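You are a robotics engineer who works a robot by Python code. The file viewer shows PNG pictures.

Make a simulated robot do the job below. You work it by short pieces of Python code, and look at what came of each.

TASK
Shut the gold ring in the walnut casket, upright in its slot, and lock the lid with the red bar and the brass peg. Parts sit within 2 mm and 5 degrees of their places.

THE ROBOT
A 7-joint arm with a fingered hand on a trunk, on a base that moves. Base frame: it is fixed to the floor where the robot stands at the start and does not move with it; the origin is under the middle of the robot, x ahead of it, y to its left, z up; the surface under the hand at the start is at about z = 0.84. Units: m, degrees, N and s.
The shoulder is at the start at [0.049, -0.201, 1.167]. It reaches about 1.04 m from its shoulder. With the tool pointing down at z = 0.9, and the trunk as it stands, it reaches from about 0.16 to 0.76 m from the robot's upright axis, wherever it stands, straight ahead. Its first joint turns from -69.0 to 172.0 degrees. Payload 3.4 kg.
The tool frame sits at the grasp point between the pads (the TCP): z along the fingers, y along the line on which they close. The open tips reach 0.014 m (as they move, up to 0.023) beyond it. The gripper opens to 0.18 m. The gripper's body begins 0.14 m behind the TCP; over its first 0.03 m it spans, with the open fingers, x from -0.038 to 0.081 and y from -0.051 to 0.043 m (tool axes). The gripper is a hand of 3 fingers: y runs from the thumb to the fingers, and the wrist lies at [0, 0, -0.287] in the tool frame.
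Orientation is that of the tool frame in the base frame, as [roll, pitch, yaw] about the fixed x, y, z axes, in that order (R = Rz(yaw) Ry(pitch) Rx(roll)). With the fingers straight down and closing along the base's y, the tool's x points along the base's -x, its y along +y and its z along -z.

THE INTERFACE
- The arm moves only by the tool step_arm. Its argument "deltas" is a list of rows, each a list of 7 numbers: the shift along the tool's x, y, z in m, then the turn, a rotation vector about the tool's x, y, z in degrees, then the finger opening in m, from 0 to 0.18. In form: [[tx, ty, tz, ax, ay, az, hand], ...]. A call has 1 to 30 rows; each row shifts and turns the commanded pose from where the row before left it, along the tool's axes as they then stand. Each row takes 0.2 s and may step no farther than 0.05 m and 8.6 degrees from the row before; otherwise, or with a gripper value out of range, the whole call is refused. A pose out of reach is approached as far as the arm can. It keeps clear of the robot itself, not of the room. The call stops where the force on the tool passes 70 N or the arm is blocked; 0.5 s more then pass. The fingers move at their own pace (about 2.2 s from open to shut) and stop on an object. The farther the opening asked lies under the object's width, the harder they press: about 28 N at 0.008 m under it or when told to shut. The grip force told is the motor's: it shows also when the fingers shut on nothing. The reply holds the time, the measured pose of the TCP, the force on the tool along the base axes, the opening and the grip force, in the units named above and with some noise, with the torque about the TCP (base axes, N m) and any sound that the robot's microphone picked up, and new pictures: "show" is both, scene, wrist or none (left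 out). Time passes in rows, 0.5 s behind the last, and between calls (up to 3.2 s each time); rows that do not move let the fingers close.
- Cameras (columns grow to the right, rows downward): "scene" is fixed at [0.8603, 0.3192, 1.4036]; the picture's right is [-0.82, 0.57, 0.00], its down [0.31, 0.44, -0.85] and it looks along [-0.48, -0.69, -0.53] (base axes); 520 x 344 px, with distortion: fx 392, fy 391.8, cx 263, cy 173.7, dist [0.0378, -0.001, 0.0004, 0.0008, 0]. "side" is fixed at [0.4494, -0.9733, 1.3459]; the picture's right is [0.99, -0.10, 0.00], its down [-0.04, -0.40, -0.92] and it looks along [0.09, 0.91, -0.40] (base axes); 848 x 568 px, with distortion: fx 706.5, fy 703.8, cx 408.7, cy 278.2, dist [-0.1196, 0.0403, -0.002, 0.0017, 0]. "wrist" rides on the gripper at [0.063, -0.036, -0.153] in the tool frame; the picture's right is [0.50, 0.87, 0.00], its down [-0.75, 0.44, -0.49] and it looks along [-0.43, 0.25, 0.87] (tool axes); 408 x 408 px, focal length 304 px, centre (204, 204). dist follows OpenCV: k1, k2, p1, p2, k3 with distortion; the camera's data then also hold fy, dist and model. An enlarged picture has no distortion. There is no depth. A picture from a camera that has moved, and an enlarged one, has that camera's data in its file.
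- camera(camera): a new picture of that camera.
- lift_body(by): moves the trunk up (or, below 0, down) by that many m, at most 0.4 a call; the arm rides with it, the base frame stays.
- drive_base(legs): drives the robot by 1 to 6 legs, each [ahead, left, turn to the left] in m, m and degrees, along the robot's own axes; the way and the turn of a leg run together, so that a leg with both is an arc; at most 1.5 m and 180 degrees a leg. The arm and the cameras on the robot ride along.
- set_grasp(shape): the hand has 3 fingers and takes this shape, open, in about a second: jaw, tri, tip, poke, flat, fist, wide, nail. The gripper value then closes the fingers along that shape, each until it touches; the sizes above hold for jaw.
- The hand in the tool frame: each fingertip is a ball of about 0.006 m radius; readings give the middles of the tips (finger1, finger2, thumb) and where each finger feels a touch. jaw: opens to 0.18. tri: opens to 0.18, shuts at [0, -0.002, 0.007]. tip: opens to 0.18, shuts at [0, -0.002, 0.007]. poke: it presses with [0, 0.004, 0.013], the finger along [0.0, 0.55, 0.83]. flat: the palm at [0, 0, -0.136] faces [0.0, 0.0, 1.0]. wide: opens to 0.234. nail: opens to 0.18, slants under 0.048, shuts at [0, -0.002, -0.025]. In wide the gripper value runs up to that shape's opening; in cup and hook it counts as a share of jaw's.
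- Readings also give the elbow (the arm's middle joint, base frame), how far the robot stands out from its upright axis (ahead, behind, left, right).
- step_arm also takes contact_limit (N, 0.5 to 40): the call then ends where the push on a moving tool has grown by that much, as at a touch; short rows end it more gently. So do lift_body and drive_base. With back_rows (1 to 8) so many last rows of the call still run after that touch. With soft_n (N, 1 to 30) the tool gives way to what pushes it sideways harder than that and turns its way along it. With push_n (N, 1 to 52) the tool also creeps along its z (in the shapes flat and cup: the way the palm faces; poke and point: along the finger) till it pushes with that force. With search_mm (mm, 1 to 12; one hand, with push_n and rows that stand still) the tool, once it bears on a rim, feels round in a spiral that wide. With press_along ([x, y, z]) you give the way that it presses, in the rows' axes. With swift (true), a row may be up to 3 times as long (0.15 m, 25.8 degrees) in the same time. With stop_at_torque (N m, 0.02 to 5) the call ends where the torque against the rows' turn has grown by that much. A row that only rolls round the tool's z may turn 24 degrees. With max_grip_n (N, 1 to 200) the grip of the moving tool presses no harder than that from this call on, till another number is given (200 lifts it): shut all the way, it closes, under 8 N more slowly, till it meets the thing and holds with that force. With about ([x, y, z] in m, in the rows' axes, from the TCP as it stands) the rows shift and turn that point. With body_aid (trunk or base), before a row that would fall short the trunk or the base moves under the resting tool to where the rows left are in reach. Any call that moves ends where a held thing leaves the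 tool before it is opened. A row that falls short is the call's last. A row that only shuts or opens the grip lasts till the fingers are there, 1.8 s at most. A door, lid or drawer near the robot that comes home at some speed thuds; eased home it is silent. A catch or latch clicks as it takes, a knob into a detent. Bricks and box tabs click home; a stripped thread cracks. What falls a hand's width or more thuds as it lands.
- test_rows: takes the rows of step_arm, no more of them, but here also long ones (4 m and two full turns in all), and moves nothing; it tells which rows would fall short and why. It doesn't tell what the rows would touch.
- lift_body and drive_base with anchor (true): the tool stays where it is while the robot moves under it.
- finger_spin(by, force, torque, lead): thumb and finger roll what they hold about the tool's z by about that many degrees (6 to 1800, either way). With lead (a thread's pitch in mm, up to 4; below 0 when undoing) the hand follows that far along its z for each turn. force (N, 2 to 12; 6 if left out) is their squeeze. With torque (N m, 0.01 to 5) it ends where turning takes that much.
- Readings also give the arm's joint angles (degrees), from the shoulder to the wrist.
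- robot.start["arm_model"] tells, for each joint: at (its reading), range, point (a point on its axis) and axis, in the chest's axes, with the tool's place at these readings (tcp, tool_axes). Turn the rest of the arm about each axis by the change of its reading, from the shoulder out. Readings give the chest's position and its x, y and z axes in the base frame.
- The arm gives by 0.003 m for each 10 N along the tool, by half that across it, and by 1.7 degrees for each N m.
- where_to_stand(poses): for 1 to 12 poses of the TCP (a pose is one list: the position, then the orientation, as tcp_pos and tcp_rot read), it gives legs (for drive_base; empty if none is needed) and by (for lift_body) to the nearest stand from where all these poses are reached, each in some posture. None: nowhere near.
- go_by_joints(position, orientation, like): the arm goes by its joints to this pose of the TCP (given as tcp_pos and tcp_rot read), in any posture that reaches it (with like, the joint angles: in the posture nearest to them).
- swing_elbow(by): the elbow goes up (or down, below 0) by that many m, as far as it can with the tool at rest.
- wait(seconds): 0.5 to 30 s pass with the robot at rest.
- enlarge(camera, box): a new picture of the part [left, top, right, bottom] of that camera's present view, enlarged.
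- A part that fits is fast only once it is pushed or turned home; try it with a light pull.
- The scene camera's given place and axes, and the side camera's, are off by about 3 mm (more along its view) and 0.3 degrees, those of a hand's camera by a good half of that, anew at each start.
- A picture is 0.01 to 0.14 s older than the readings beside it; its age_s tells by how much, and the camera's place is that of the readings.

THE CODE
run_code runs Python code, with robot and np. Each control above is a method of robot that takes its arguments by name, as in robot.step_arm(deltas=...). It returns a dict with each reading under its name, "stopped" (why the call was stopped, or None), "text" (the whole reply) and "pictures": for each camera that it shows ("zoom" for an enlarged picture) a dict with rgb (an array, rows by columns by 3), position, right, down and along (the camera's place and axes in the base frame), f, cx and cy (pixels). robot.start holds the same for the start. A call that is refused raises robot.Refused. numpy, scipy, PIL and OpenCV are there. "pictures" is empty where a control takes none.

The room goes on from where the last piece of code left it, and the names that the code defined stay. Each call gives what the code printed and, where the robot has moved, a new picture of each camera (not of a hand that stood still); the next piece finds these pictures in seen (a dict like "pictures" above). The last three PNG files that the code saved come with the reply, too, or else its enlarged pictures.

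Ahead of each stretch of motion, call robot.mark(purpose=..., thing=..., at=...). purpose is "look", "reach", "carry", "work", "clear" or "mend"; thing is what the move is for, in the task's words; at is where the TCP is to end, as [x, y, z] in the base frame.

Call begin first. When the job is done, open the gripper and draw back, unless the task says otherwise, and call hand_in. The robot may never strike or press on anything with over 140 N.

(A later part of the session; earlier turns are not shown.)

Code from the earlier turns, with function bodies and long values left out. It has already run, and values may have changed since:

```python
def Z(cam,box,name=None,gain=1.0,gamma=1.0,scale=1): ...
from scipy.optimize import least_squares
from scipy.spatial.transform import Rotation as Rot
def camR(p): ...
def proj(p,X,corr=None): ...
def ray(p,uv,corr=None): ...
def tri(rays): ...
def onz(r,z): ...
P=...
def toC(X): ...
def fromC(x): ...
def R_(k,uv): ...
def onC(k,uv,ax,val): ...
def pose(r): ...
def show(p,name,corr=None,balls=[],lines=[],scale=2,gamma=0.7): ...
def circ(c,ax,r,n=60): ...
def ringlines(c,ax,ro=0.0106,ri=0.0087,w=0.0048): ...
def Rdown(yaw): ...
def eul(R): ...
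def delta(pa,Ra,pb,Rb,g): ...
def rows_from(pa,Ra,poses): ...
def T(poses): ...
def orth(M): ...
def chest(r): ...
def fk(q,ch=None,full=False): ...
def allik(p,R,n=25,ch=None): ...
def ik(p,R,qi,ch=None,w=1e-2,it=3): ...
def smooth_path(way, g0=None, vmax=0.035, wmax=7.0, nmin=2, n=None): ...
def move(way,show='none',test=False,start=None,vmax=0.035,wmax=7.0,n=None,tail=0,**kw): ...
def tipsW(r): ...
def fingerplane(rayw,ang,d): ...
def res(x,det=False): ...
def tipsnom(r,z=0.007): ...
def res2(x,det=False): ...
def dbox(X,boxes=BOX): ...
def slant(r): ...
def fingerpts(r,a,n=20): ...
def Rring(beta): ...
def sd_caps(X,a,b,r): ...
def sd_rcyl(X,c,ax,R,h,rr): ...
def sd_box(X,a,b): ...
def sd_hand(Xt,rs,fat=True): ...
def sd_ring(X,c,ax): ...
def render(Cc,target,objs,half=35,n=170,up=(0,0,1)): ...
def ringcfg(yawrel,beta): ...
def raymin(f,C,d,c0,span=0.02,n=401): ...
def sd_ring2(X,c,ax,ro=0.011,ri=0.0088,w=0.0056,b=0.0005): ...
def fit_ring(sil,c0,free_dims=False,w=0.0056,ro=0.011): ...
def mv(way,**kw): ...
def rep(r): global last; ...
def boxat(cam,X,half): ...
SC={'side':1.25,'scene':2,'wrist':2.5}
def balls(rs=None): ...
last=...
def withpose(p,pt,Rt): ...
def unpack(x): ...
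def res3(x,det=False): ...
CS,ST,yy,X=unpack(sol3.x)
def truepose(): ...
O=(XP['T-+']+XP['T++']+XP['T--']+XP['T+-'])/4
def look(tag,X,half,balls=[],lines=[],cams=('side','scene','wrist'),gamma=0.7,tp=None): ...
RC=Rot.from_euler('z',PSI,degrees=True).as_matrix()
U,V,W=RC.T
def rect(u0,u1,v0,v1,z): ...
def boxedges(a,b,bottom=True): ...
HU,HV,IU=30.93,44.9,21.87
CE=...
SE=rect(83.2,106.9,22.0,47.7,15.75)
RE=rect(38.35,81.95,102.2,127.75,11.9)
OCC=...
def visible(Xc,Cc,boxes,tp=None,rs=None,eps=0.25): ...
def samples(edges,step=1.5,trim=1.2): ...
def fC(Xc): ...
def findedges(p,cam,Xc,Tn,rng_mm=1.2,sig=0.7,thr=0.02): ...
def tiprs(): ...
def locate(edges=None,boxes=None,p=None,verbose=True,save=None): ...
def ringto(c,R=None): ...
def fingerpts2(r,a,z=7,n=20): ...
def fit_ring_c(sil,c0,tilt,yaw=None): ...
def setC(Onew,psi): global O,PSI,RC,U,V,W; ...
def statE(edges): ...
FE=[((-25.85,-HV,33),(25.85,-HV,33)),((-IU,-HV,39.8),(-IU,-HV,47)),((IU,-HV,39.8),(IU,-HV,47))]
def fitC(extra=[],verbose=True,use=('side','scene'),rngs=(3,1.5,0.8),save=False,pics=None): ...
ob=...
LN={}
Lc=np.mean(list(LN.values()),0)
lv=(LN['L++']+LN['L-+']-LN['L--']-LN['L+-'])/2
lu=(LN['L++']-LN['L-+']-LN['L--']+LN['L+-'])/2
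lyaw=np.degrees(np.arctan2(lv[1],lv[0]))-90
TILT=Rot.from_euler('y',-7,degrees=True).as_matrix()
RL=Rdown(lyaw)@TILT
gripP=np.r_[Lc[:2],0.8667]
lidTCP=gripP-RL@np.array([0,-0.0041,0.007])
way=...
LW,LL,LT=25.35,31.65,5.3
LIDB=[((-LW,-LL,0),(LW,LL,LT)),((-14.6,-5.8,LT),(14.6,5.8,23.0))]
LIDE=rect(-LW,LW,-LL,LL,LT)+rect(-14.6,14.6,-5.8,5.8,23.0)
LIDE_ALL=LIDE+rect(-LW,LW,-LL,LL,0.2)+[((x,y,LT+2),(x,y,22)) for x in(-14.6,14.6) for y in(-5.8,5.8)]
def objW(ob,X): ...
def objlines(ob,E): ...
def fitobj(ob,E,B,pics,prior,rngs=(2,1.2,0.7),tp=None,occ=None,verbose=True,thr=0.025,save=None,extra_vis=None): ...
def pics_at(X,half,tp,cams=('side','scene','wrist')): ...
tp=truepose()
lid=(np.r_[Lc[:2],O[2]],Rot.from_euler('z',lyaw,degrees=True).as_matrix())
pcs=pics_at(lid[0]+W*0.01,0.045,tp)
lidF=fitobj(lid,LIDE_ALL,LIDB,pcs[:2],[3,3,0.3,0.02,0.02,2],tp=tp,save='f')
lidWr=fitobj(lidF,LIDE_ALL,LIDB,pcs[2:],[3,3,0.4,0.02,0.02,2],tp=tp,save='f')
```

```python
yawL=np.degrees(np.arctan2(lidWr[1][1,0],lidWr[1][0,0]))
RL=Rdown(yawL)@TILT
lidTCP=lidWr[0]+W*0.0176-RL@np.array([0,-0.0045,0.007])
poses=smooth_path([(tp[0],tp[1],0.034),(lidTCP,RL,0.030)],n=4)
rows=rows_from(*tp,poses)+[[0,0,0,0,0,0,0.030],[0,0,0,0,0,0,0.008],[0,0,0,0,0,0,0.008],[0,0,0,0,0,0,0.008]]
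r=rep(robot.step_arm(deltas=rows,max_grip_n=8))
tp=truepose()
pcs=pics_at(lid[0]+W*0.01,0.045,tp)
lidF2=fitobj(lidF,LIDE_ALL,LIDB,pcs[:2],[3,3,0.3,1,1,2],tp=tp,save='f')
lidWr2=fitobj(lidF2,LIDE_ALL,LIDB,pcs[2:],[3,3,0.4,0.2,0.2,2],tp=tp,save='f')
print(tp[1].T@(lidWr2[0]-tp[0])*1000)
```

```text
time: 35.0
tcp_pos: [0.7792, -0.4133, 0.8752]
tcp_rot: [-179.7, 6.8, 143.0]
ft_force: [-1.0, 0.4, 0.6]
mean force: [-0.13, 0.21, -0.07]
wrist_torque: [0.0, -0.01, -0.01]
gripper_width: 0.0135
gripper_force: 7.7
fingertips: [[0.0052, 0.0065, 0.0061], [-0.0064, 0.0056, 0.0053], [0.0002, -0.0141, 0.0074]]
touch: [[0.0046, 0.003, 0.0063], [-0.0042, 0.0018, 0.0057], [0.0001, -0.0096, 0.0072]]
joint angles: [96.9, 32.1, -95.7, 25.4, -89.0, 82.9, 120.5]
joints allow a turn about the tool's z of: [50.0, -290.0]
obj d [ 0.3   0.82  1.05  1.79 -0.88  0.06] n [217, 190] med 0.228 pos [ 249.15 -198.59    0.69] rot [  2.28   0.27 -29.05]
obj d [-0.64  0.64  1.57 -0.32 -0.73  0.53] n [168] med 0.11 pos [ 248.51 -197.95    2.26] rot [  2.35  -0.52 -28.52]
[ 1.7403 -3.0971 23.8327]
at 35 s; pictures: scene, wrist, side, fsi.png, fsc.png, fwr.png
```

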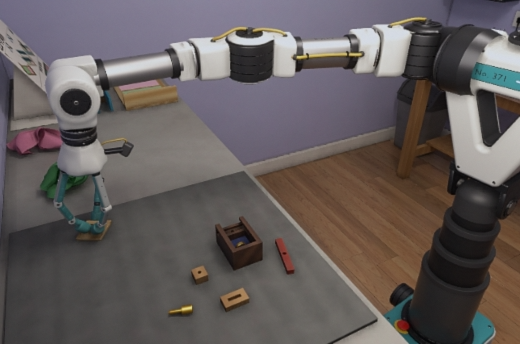

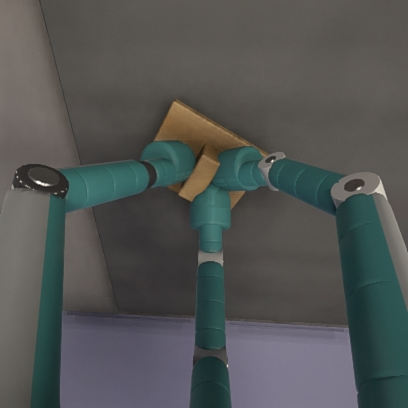

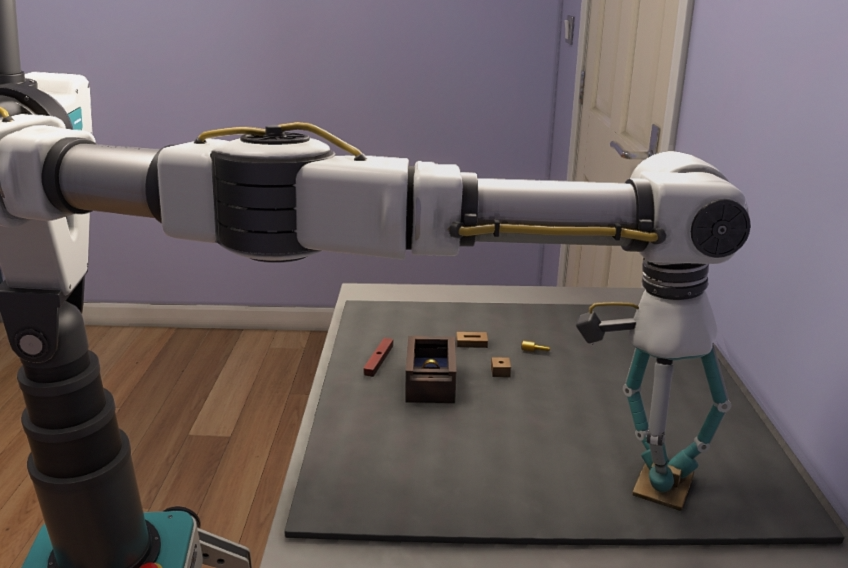

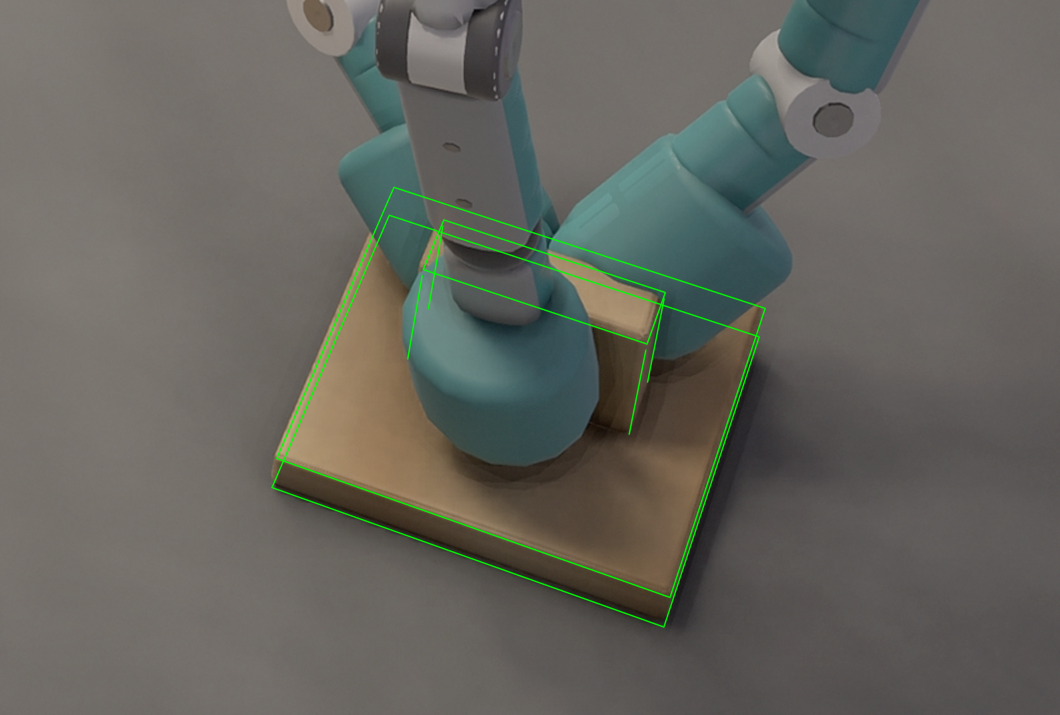

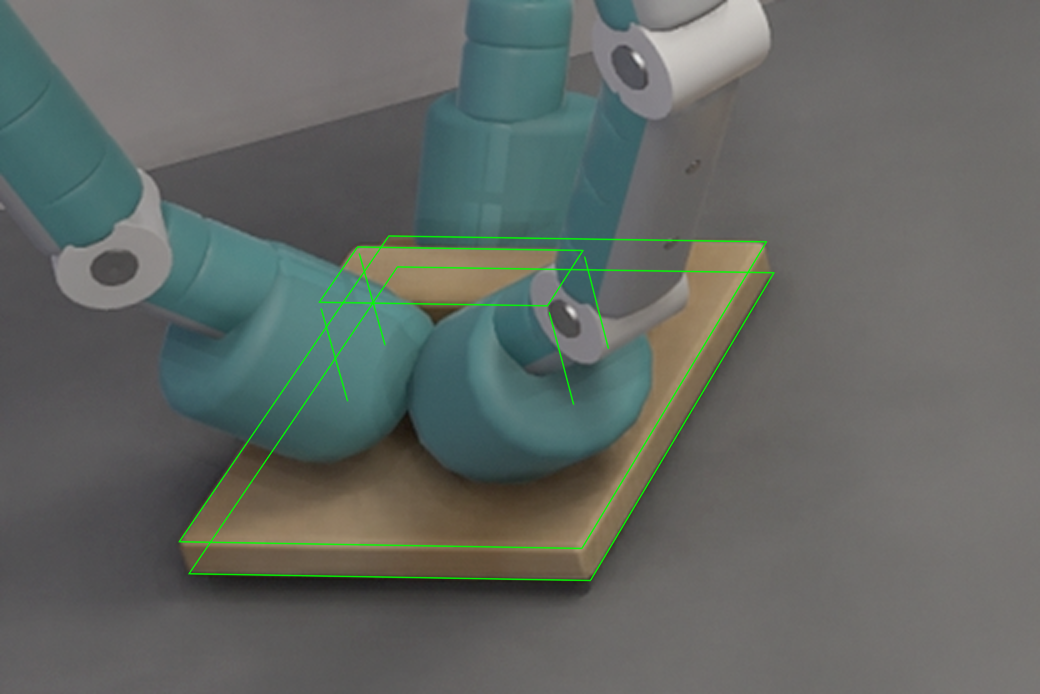

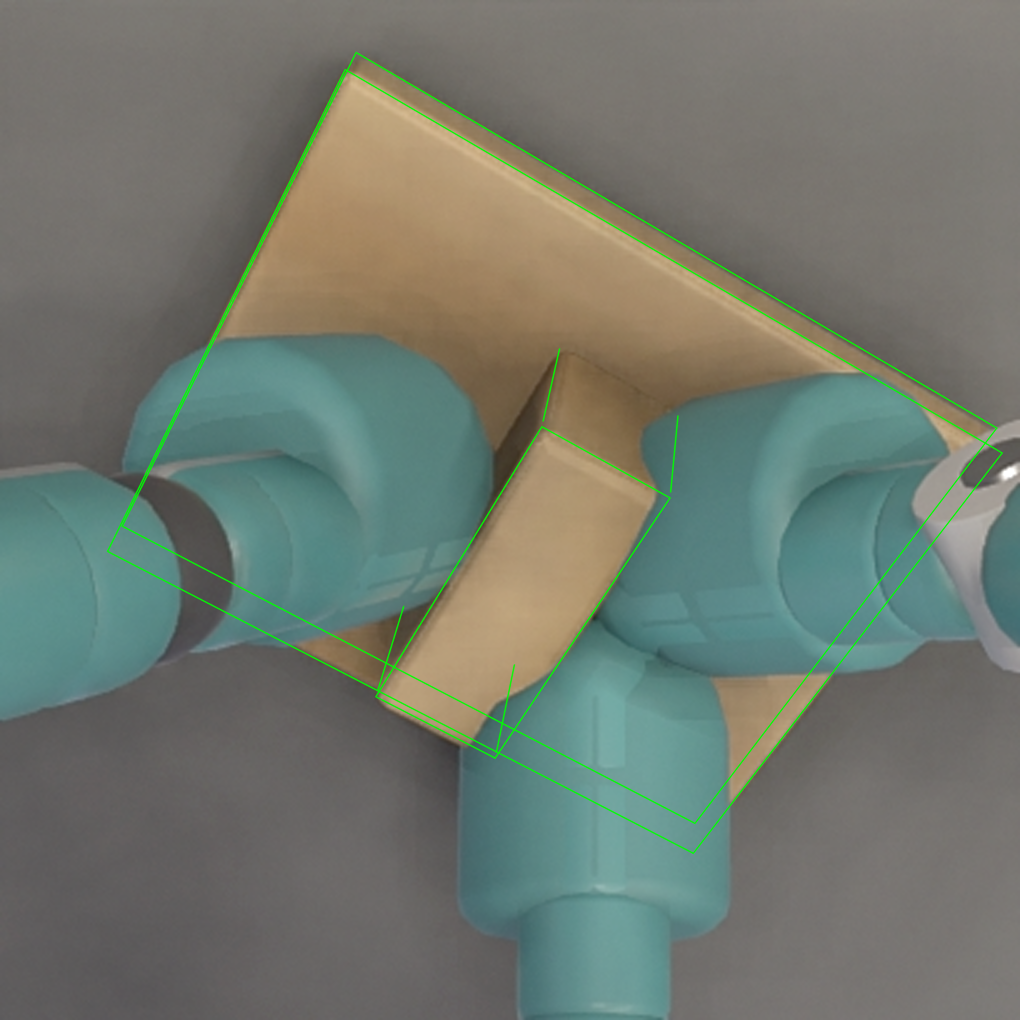

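```python
def rel(tp,ob): return (tp[1].T@(ob[0]-tp[0]),tp[1].T@ob[1])
def app(tp,re): return (tp[0]+tp[1]@re[0],tp[1]@re[1])
def toolfor(ob,re):
    R=ob[1]@re[1].T; return (ob[0]-R@re[0],R)
def cpose(c,e=(0,0,0)): return (fromC(c),RC@Rot.from_euler('xyz',e,degrees=True).as_matrix())
lidrel=rel(tp,lidF2); G=0.008
tgt=toolfor(cpose([0,-90,33.9]),lidrel)
robot.mark(purpose='carry',thing='lid',at=[float(x) for x in toolfor(cpose([0,9,33.4]),lidrel)[0]])
mid=lambda a,b,t:Rot.from_rotvec(Rot.from_matrix(b@a.T).as_rotvec()*t).as_matrix()@a
way=[(tp[0]+[-0.004,0.002,0.018],tp[1],G),(tp[0]*0.7+tgt[0]*0.3+W*0.032,mid(tp[1],tgt[1],0.35),G),(tgt[0]+U*0.03-V*0.022+W*0.006,mid(tp[1],tgt[1],0.95),G),(tgt[0],tgt[1],G)]
mv(way,start=tp,vmax=0.025,test=True)
r=mv(way,start=tp,vmax=0.025,tail=1)
fitC()
tp=locate(edges=CE+statE(SE+RE))
pcs=pics_at(app(tp,lidrel)[0]+W*0.008+V*0.005,0.047,tp)
lidN=fitobj(app(tp,lidrel),LIDE_ALL,LIDB,pcs,[3,3,3,5,3,3],tp=tp,save='f',rngs=(3,2,1.2,0.7))
```

```text
16 every row is in reach
fingertips at the last pose, as now bent (base frame): [[0.542, -0.266, 0.9], [0.553, -0.268, 0.903], [0.545, -0.287, 0.901]]
time: 39.4
tcp_pos: [0.5474, -0.2701, 0.906]
tcp_rot: [-177.7, 7.1, 172.5]
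ft_force: [0.7, -1.2, -0.7]
wrist_torque: [0.0, 0.02, -0.01]
gripper_width: 0.0135
gripper_force: 7.9
fingertips: [[0.0051, 0.0067, 0.0051], [-0.0052, 0.0053, 0.0051], [0.0001, -0.0125, 0.0067]]
touch: [[0.0035, 0.0023, 0.0062], [-0.0041, 0.0035, 0.0043], [-0.0002, -0.0102, 0.0066]]
joint angles: [107.0, 59.2, -99.3, 102.4, -91.5, 86.5, 140.5]
joints allow a turn about the tool's z of: [30.0, -310.0]
true [ -0.26 -84.59  56.92] err mm [ 1.92  0.99 -2.24] err deg [0.11 0.1  0.18]
casket moved [-0.03 -0.01  0.  ] 0.03 total [0.68 2.15 0.  ] -0.13 n 429 med 0.097
locate n 245 dx [-1.68 -1.42  0.93  0.01 -0.07  0.02] rms mm 0.194 tcp [ -1.94 -86.    57.85]
obj d [-0.7   0.86  1.44  0.64 -0.5   0.37] n [245, 203, 161] med 0.186 pos [ -0.47 -89.5   34.02] rot [ 0.74 -0.48  0.53]
at 39 s; pictures: scene, wrist, side, fsi.png, fsc.png, fwr.png
```

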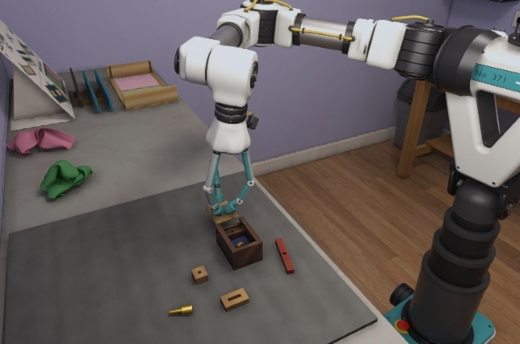

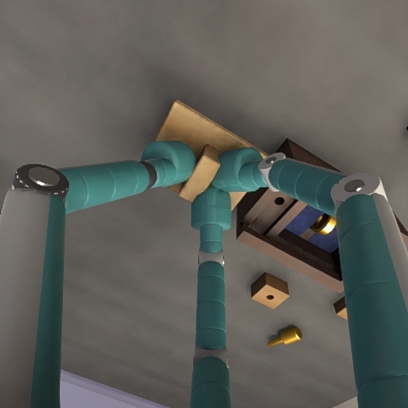

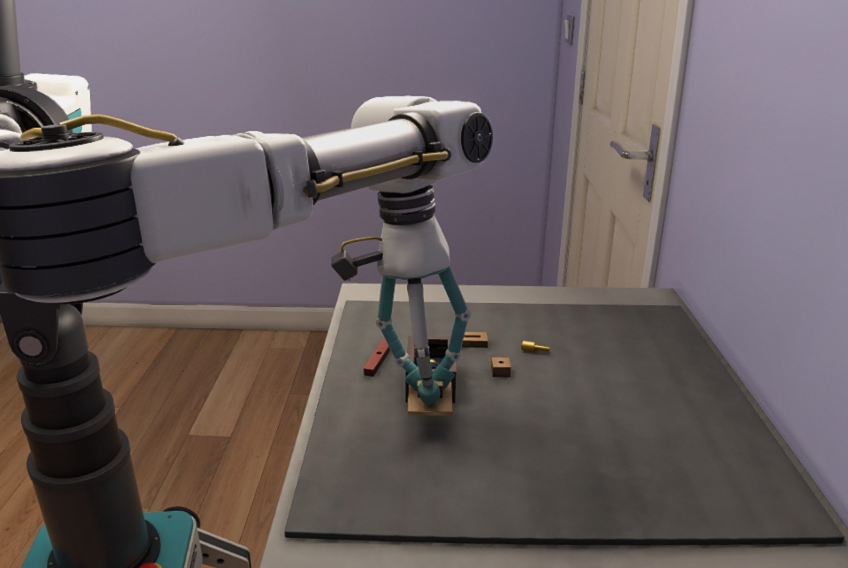

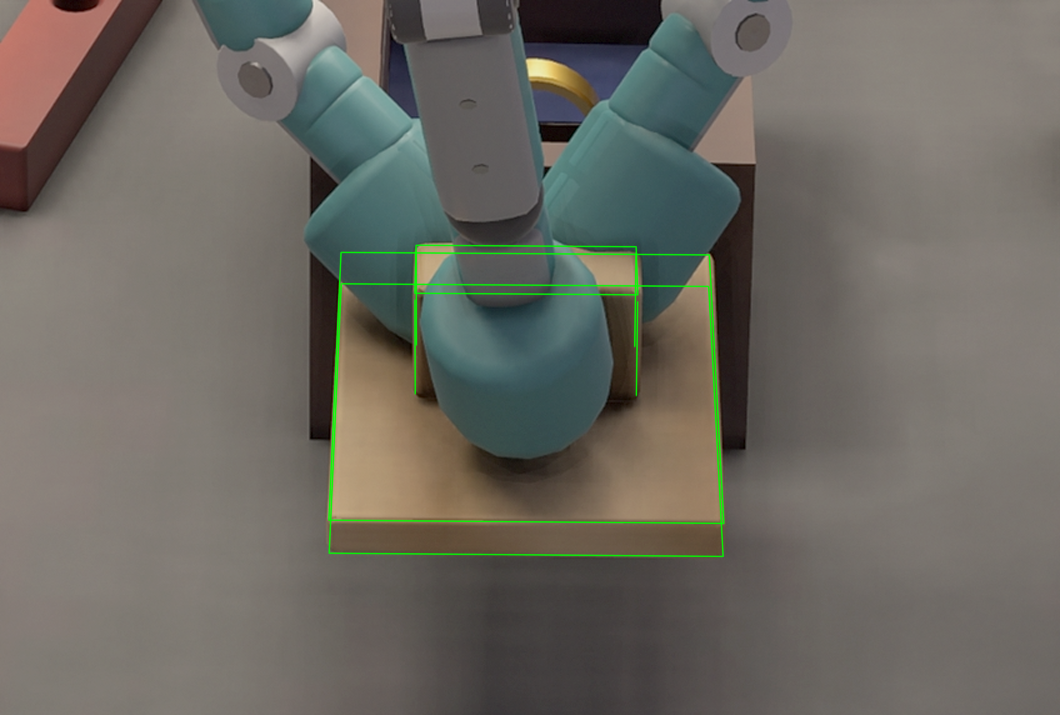

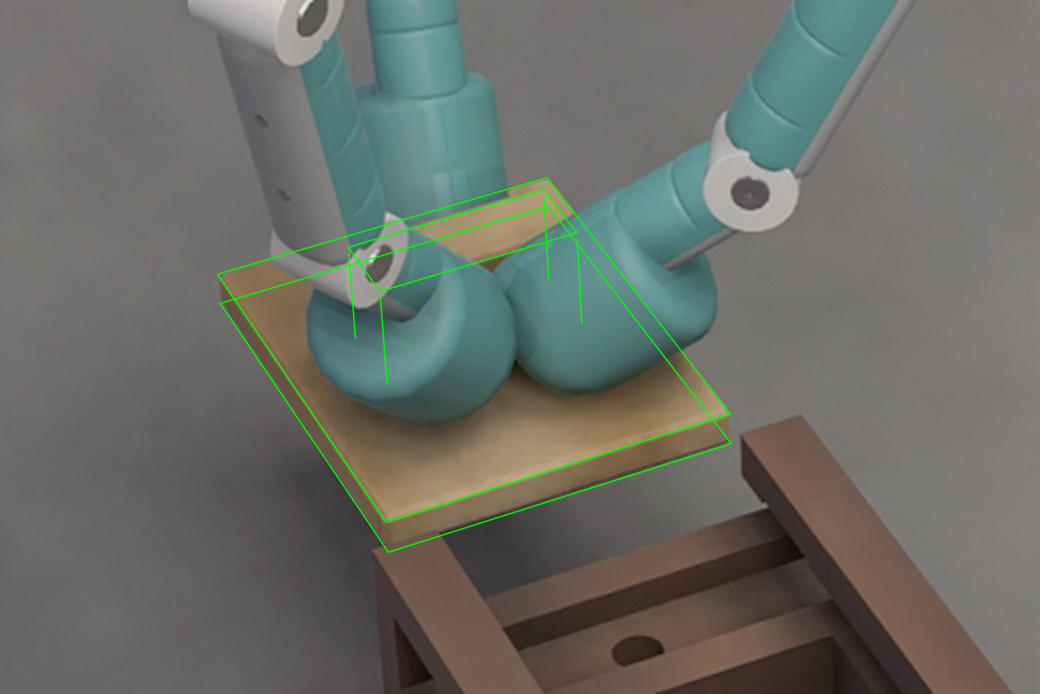

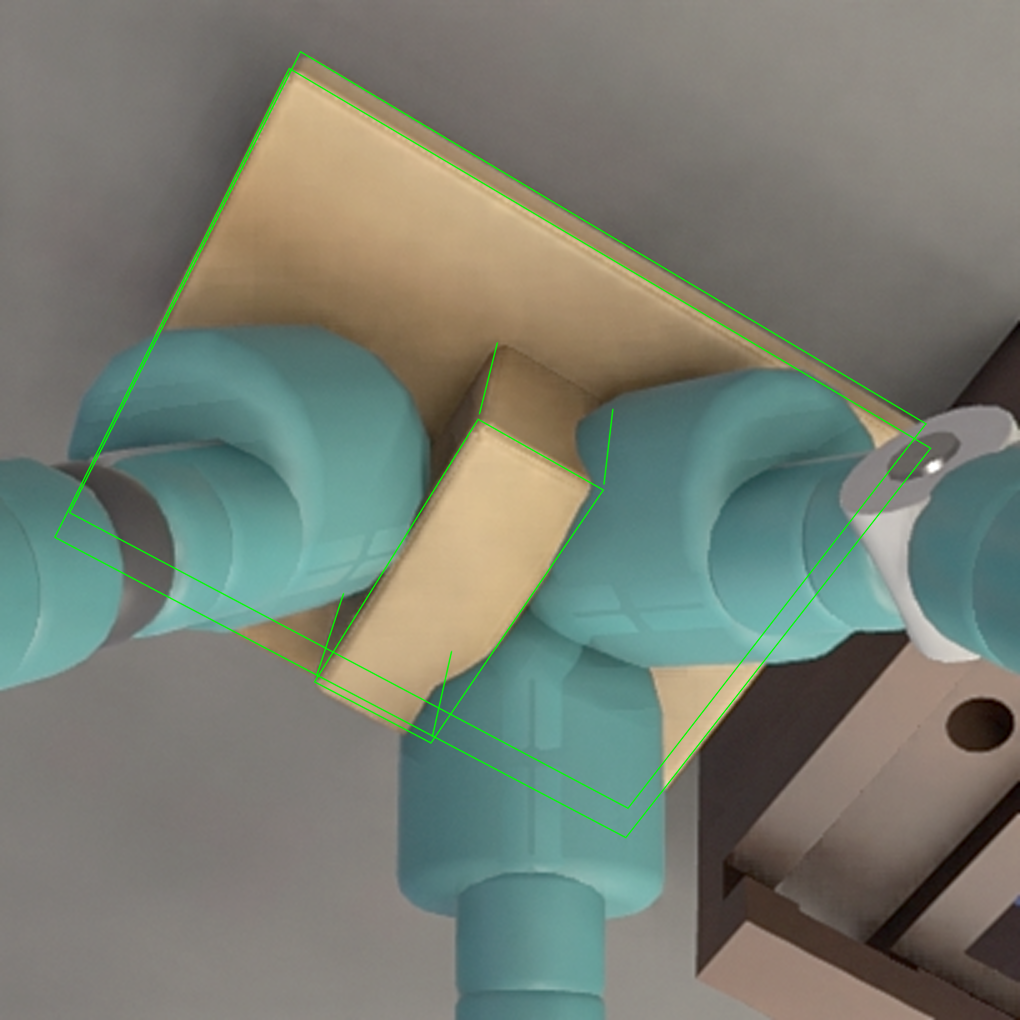

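```python
lidrel=rel(tp,lidN)
tgt=toolfor(cpose([0,-78.8,33.65]),lidrel)
r=mv([(tgt[0],tgt[1],G)],start=tp,n=4,tail=1)
tp=locate(edges=CE+statE(SE+RE))
pcs=pics_at(app(tp,lidrel)[0]+W*0.008+V*0.008,0.047,tp)
lidN=fitobj(app(tp,lidrel),LIDE_ALL,LIDB,pcs,[3,3,3,5,3,3],tp=tp,rngs=(1.5,1.0,0.7))
fitobj(lidN,LIDE_ALL,LIDB,pcs[:2],[3,3,3,5,3,3],tp=tp,rngs=(1.0,0.7))
GE=[((s*25.85,-HV,33),(s*25.85,-HV,39.8)) for s in(-1,1)]+[((s*25.85,-HV,39.8),(s*IU,-HV,39.8)) for s in(-1,1)]
look('a',fromC([0,-46,38]),0.03,[],objlines(lidN,LIDE_ALL)+[fC(np.array(e)) for e in FE+GE],tp=tp,cams=('scene','side'),gamma=0.55)
look('a',fromC([18,-46,38]),0.018,[],[],tp=tp,cams=('wrist',),gamma=0.5)
```

```text
time: 40.6
tcp_pos: [0.5474, -0.2625, 0.9064]
tcp_rot: [-177.0, 6.7, 172.2]
ft_force: [-0.2, 0.0, 0.1]
wrist_torque: [-0.02, -0.03, 0.02]
gripper_width: 0.0135
gripper_force: 8.2
fingertips: [[0.0051, 0.0067, 0.0051], [-0.0052, 0.0053, 0.0051], [0.0001, -0.0125, 0.0067]]
touch: [[0.004, 0.0032, 0.0061], [-0.0042, 0.0038, 0.0059], [-0.0005, -0.0102, 0.0072]]
joint angles: [106.8, 57.2, -99.3, 101.7, -91.4, 87.3, 142.2]
joints allow a turn about the tool's z of: [30.0, -310.0]
true [ -1.31 -77.06  57.32] err mm [-0.07 -2.08 -0.12] err deg [0.03 0.03 0.02]
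locate n 230 dx [-0.33  0.91  0.59  0.02 -0.01  0.01] rms mm 0.191 tcp [ -1.64 -76.15  57.91]
obj d [ 0.51 -0.05 -0.41  0.07 -0.02 -0.25] n [263, 175, 158] med 0.266 pos [  0.11 -80.    33.7 ] rot [ 0.12 -0.   -0.21]
obj d [ 0.33 -0.01  0.16  0.14 -0.11 -0.17] n [228, 183] med 0.187 pos [  0.44 -80.01  33.86] rot [ 0.26 -0.11 -0.39]
at 41 s; pictures: scene, wrist, side, asc.png, asi.png, awr.png
```

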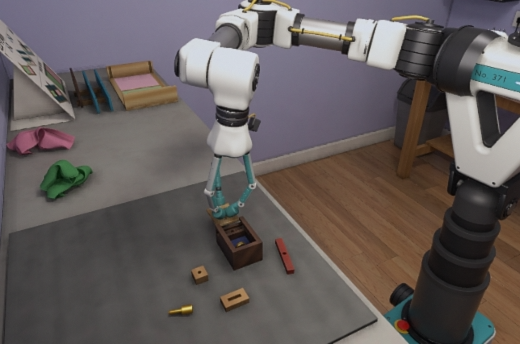

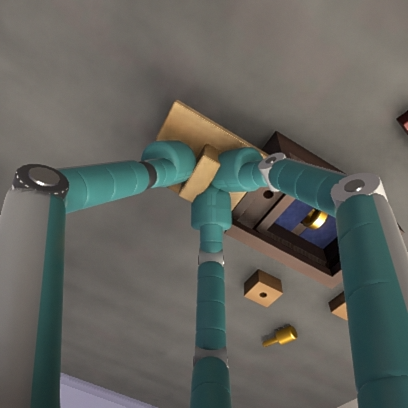

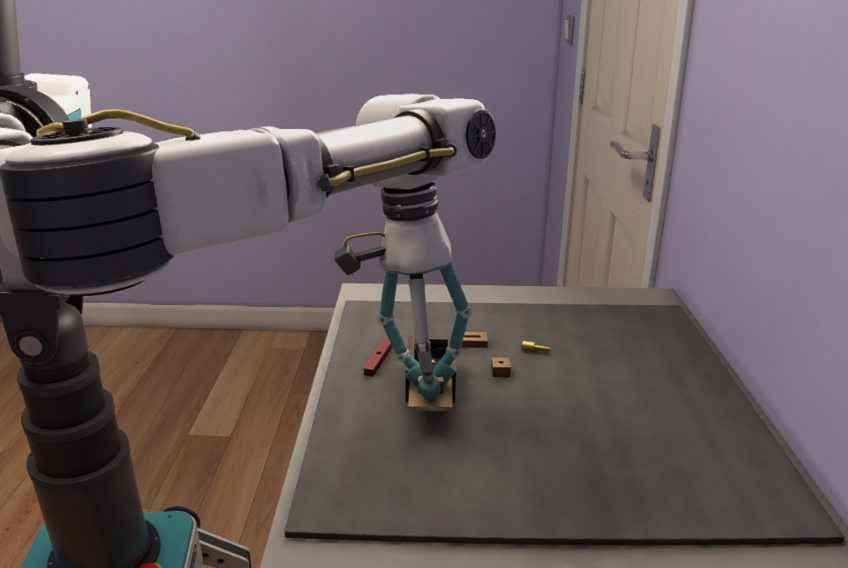

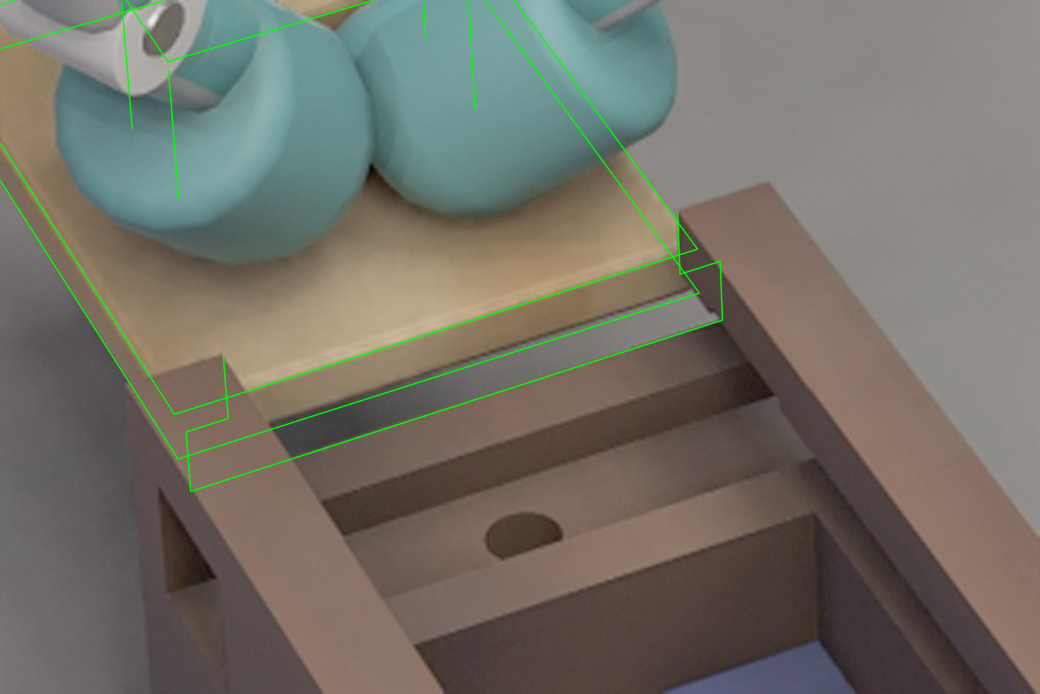

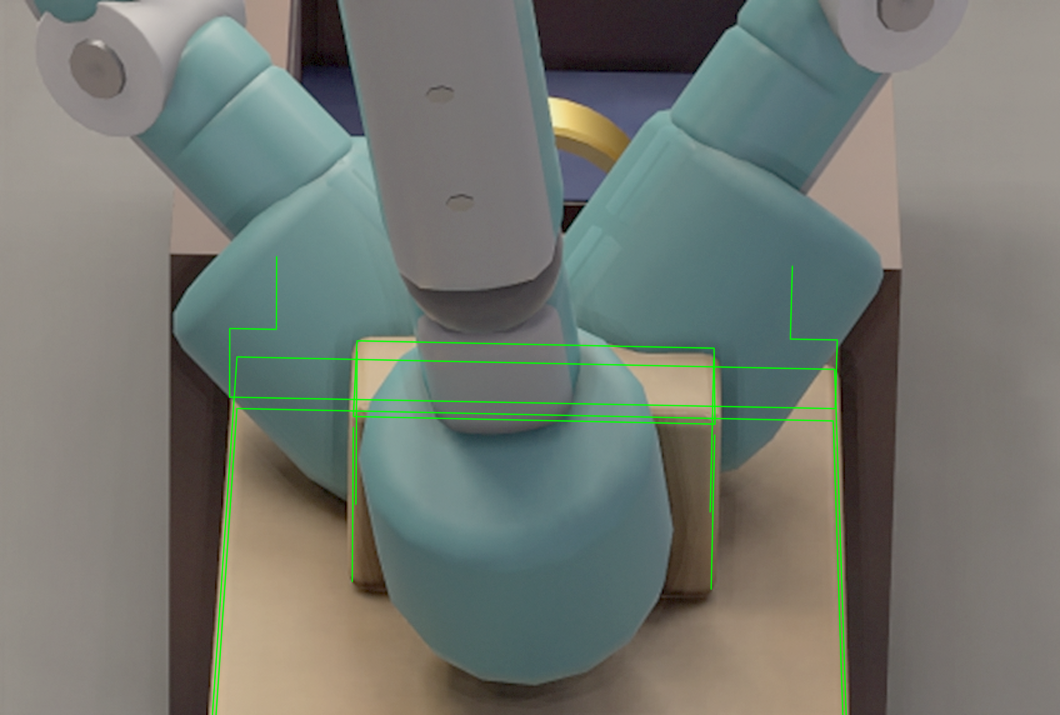

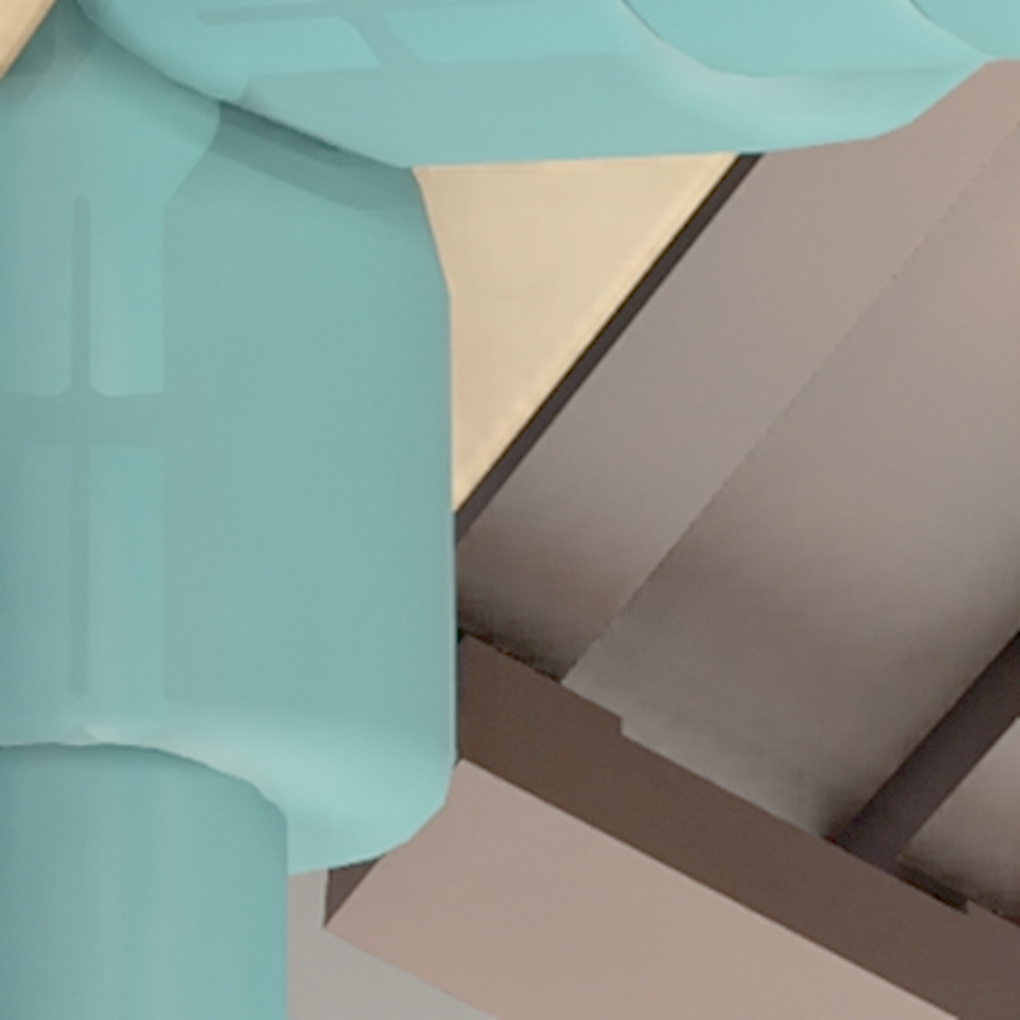

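```python
robot.mark(purpose='work',thing='lid',at=[float(x) for x in toolfor(cpose([0,9,33.4]),lidrel)[0]])
r=mv([(tp[0]+RC@np.array([-0.25,1.5,-0.2])/1000,tp[1],G),(tp[0]+RC@np.array([-0.25,11,-0.2])/1000,tp[1],G)],start=tp,n=5,tail=1,contact_limit=2)
lidrel=rel(tp,lidN)
fitC()
tp=locate(edges=CE+statE(SE+RE))
pcs=pics_at(app(tp,lidrel)[0]+W*0.008+V*0.008,0.047,tp)
lidN=fitobj(app(tp,lidrel),LIDE_ALL,LIDB,pcs,[3,3,3,5,3,3],tp=tp,rngs=(1.5,1.0,0.7),save='f')
```

```text
time: 42.0
tcp_pos: [0.5483, -0.2511, 0.9067]
tcp_rot: [-177.0, 6.7, 172.2]
ft_force: [-0.2, -0.4, -0.2]
wrist_torque: [-0.03, -0.02, -0.01]
gripper_width: 0.0135
gripper_force: 8.2
fingertips: [[0.0051, 0.0067, 0.0051], [-0.0052, 0.0053, 0.0051], [0.0001, -0.0125, 0.0067]]
touch: [[0.0039, 0.0026, 0.0058], [-0.0044, 0.003, 0.0052], [-0.0003, -0.0101, 0.0069]]
joint angles: [106.6, 55.9, -99.1, 101.7, -91.4, 87.3, 143.5]
joints allow a turn about the tool's z of: [30.0, -310.0]
true [ -1.97 -65.64  57.62] err mm [-0.09 -0.49 -0.09] err deg [-0.01 -0.   -0.  ]
casket moved [-0.    0.07  0.  ] 0.0 total [0.68 2.21 0.  ] -0.13 n 416 med 0.094
locate n 244 dx [-0.4   0.23  0.12  0.02 -0.    0.  ] rms mm 0.192 tcp [ -2.37 -65.48  57.74]
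obj d [-0.09  0.09 -0.06 -0.17 -0.23  0.18] n [248, 155, 159] med 0.239 pos [ -0.71 -69.24  33.47] rot [-0.04 -0.24 -0.04]
at 42 s; pictures: scene, wrist, side, fsi.png, fsc.png, fwr.png
```

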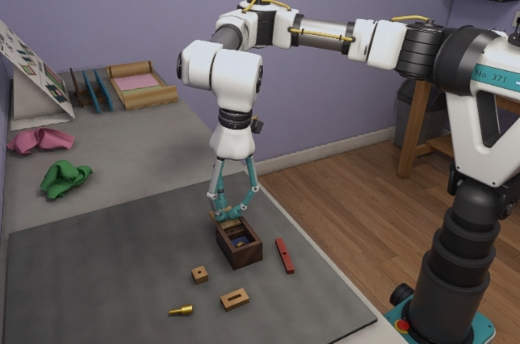

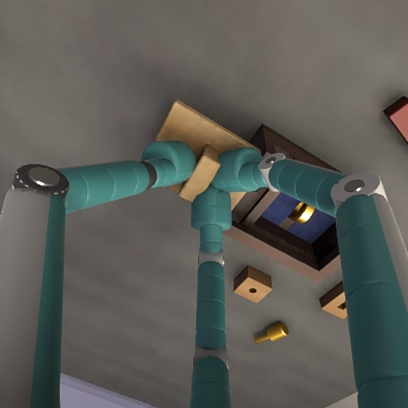

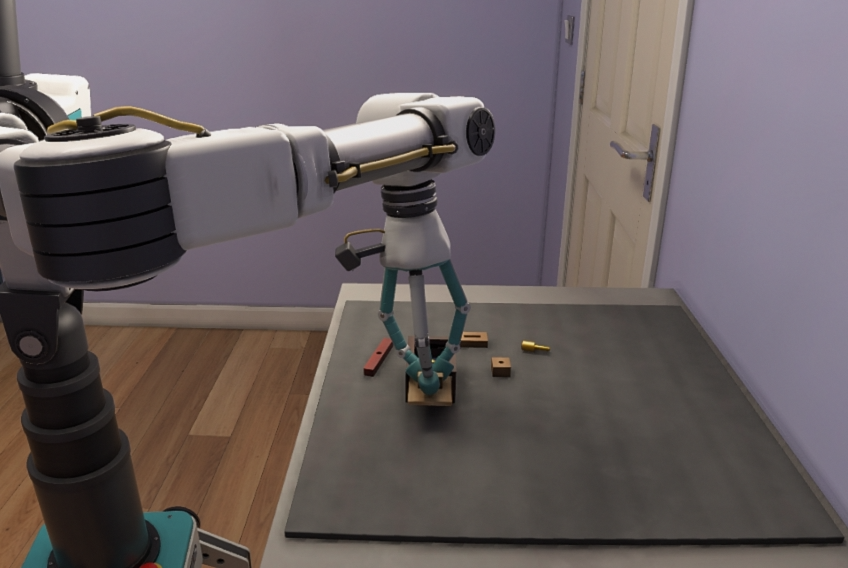

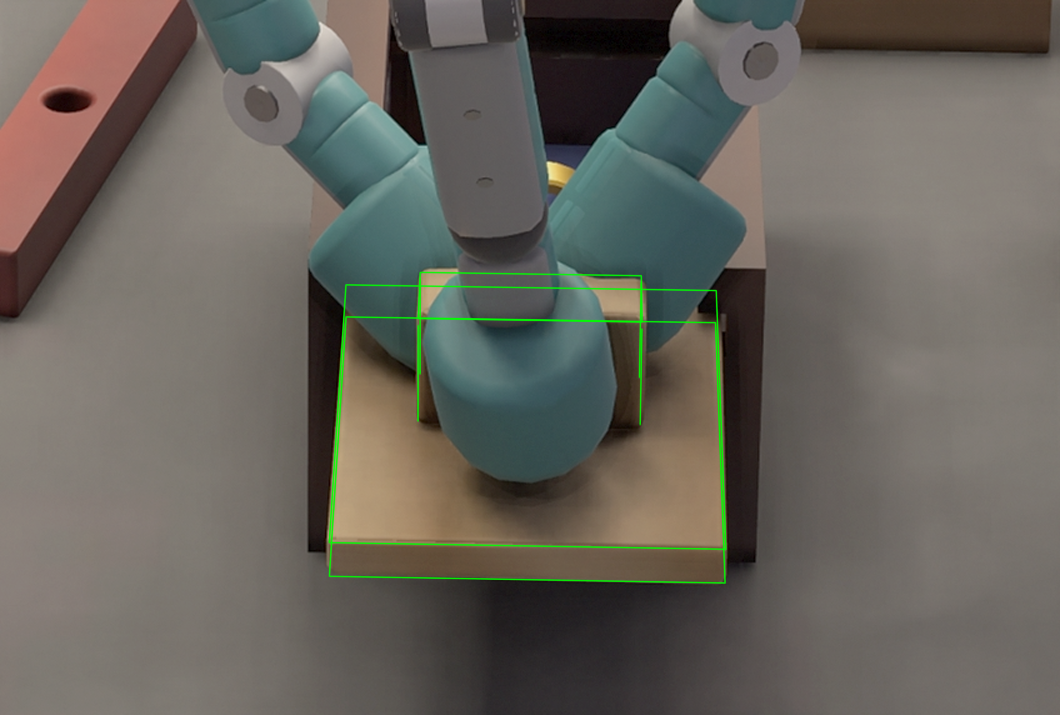

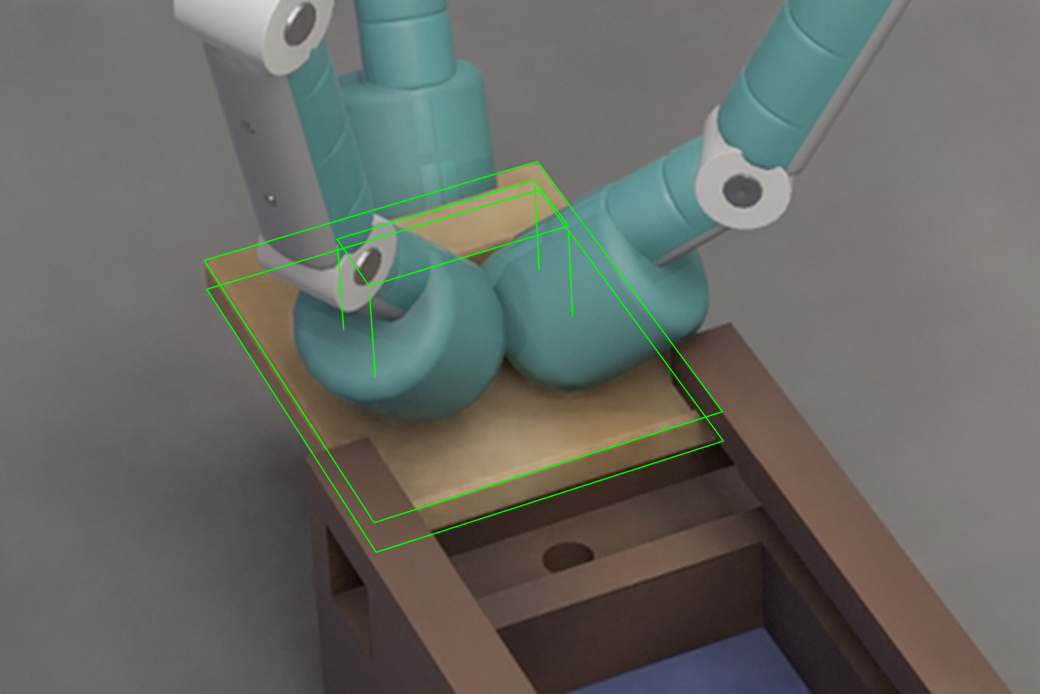

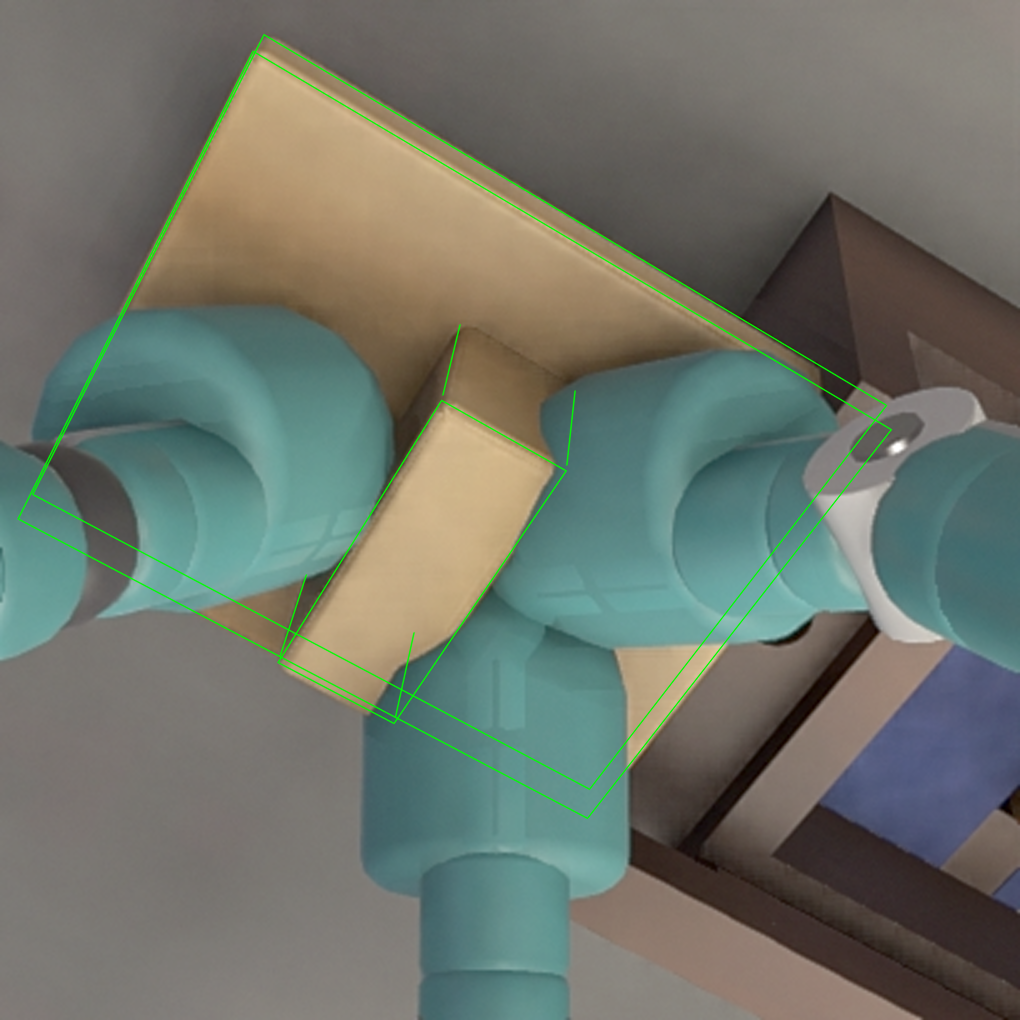

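```python
lidrel=rel(tp,lidN)
r=mv([(tp[0]+RC@np.array([0.5,8,0.2])/1000,tp[1],G),(tp[0]+RC@np.array([0.55,71,0.2])/1000,tp[1],G)],start=tp,n=15,tail=1,contact_limit=2.5)
def lidboxes(ob):
    c=toC(ob[0]); return [(tuple(np.array(a)+c),tuple(np.array(b)+c)) for a,b in LIDB]
ex=lidboxes(app(truepose(),lidrel))
fitC(extra=ex)
tp=locate(edges=CE+statE(SE+RE),boxes=OCC+ex)
pcs=pics_at(app(tp,lidrel)[0]+W*0.008,0.05,tp)
lidN=fitobj(app(tp,lidrel),LIDE_ALL,LIDB,pcs,[1,3,1,1,1,1],tp=tp,rngs=(1.5,1.0,0.7),save='f')
```

```text
time: 45.8
tcp_pos: [0.5599, -0.1811, 0.9078]
tcp_rot: [-177.0, 6.7, 172.2]
ft_force: [-0.5, 0.1, 0.0]
wrist_torque: [-0.02, 0.0, 0.0]
gripper_width: 0.0135
gripper_force: 8.6
fingertips: [[0.0051, 0.0067, 0.0051], [-0.0052, 0.0053, 0.0051], [0.0001, -0.0125, 0.0067]]
touch: [[0.003, 0.0036, 0.005], [-0.004, 0.0048, 0.0048], [0.0008, -0.0107, 0.007]]
joint angles: [105.3, 46.2, -98.7, 99.0, -91.0, 86.9, 150.5]
joints allow a turn about the tool's z of: [20.0, -320.0]
true [-0.06  5.22 58.72] err mm [ 1.77 -0.31  0.78] err deg [-0.01  0.21  0.06]
casket moved [0.43 3.85 0.  ] -0.19 total [1.13 6.06 0.  ] -0.32 n 401 med 0.066
locate n 329 dx [-0.55  0.57 -1.21  0.04 -0.12 -0.05] rms mm 0.16 tcp [-1.05  1.94 57.5 ]
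obj d [ 0.12 -0.    0.68  0.3   0.29  0.58] n [87, 10, 70] med 0.127 pos [ 0.7  -1.81 33.91] rot [0.29 0.14 0.74]
at 46 s; pictures: scene, wrist, side, fsi.png, fsc.png, fwr.png
```

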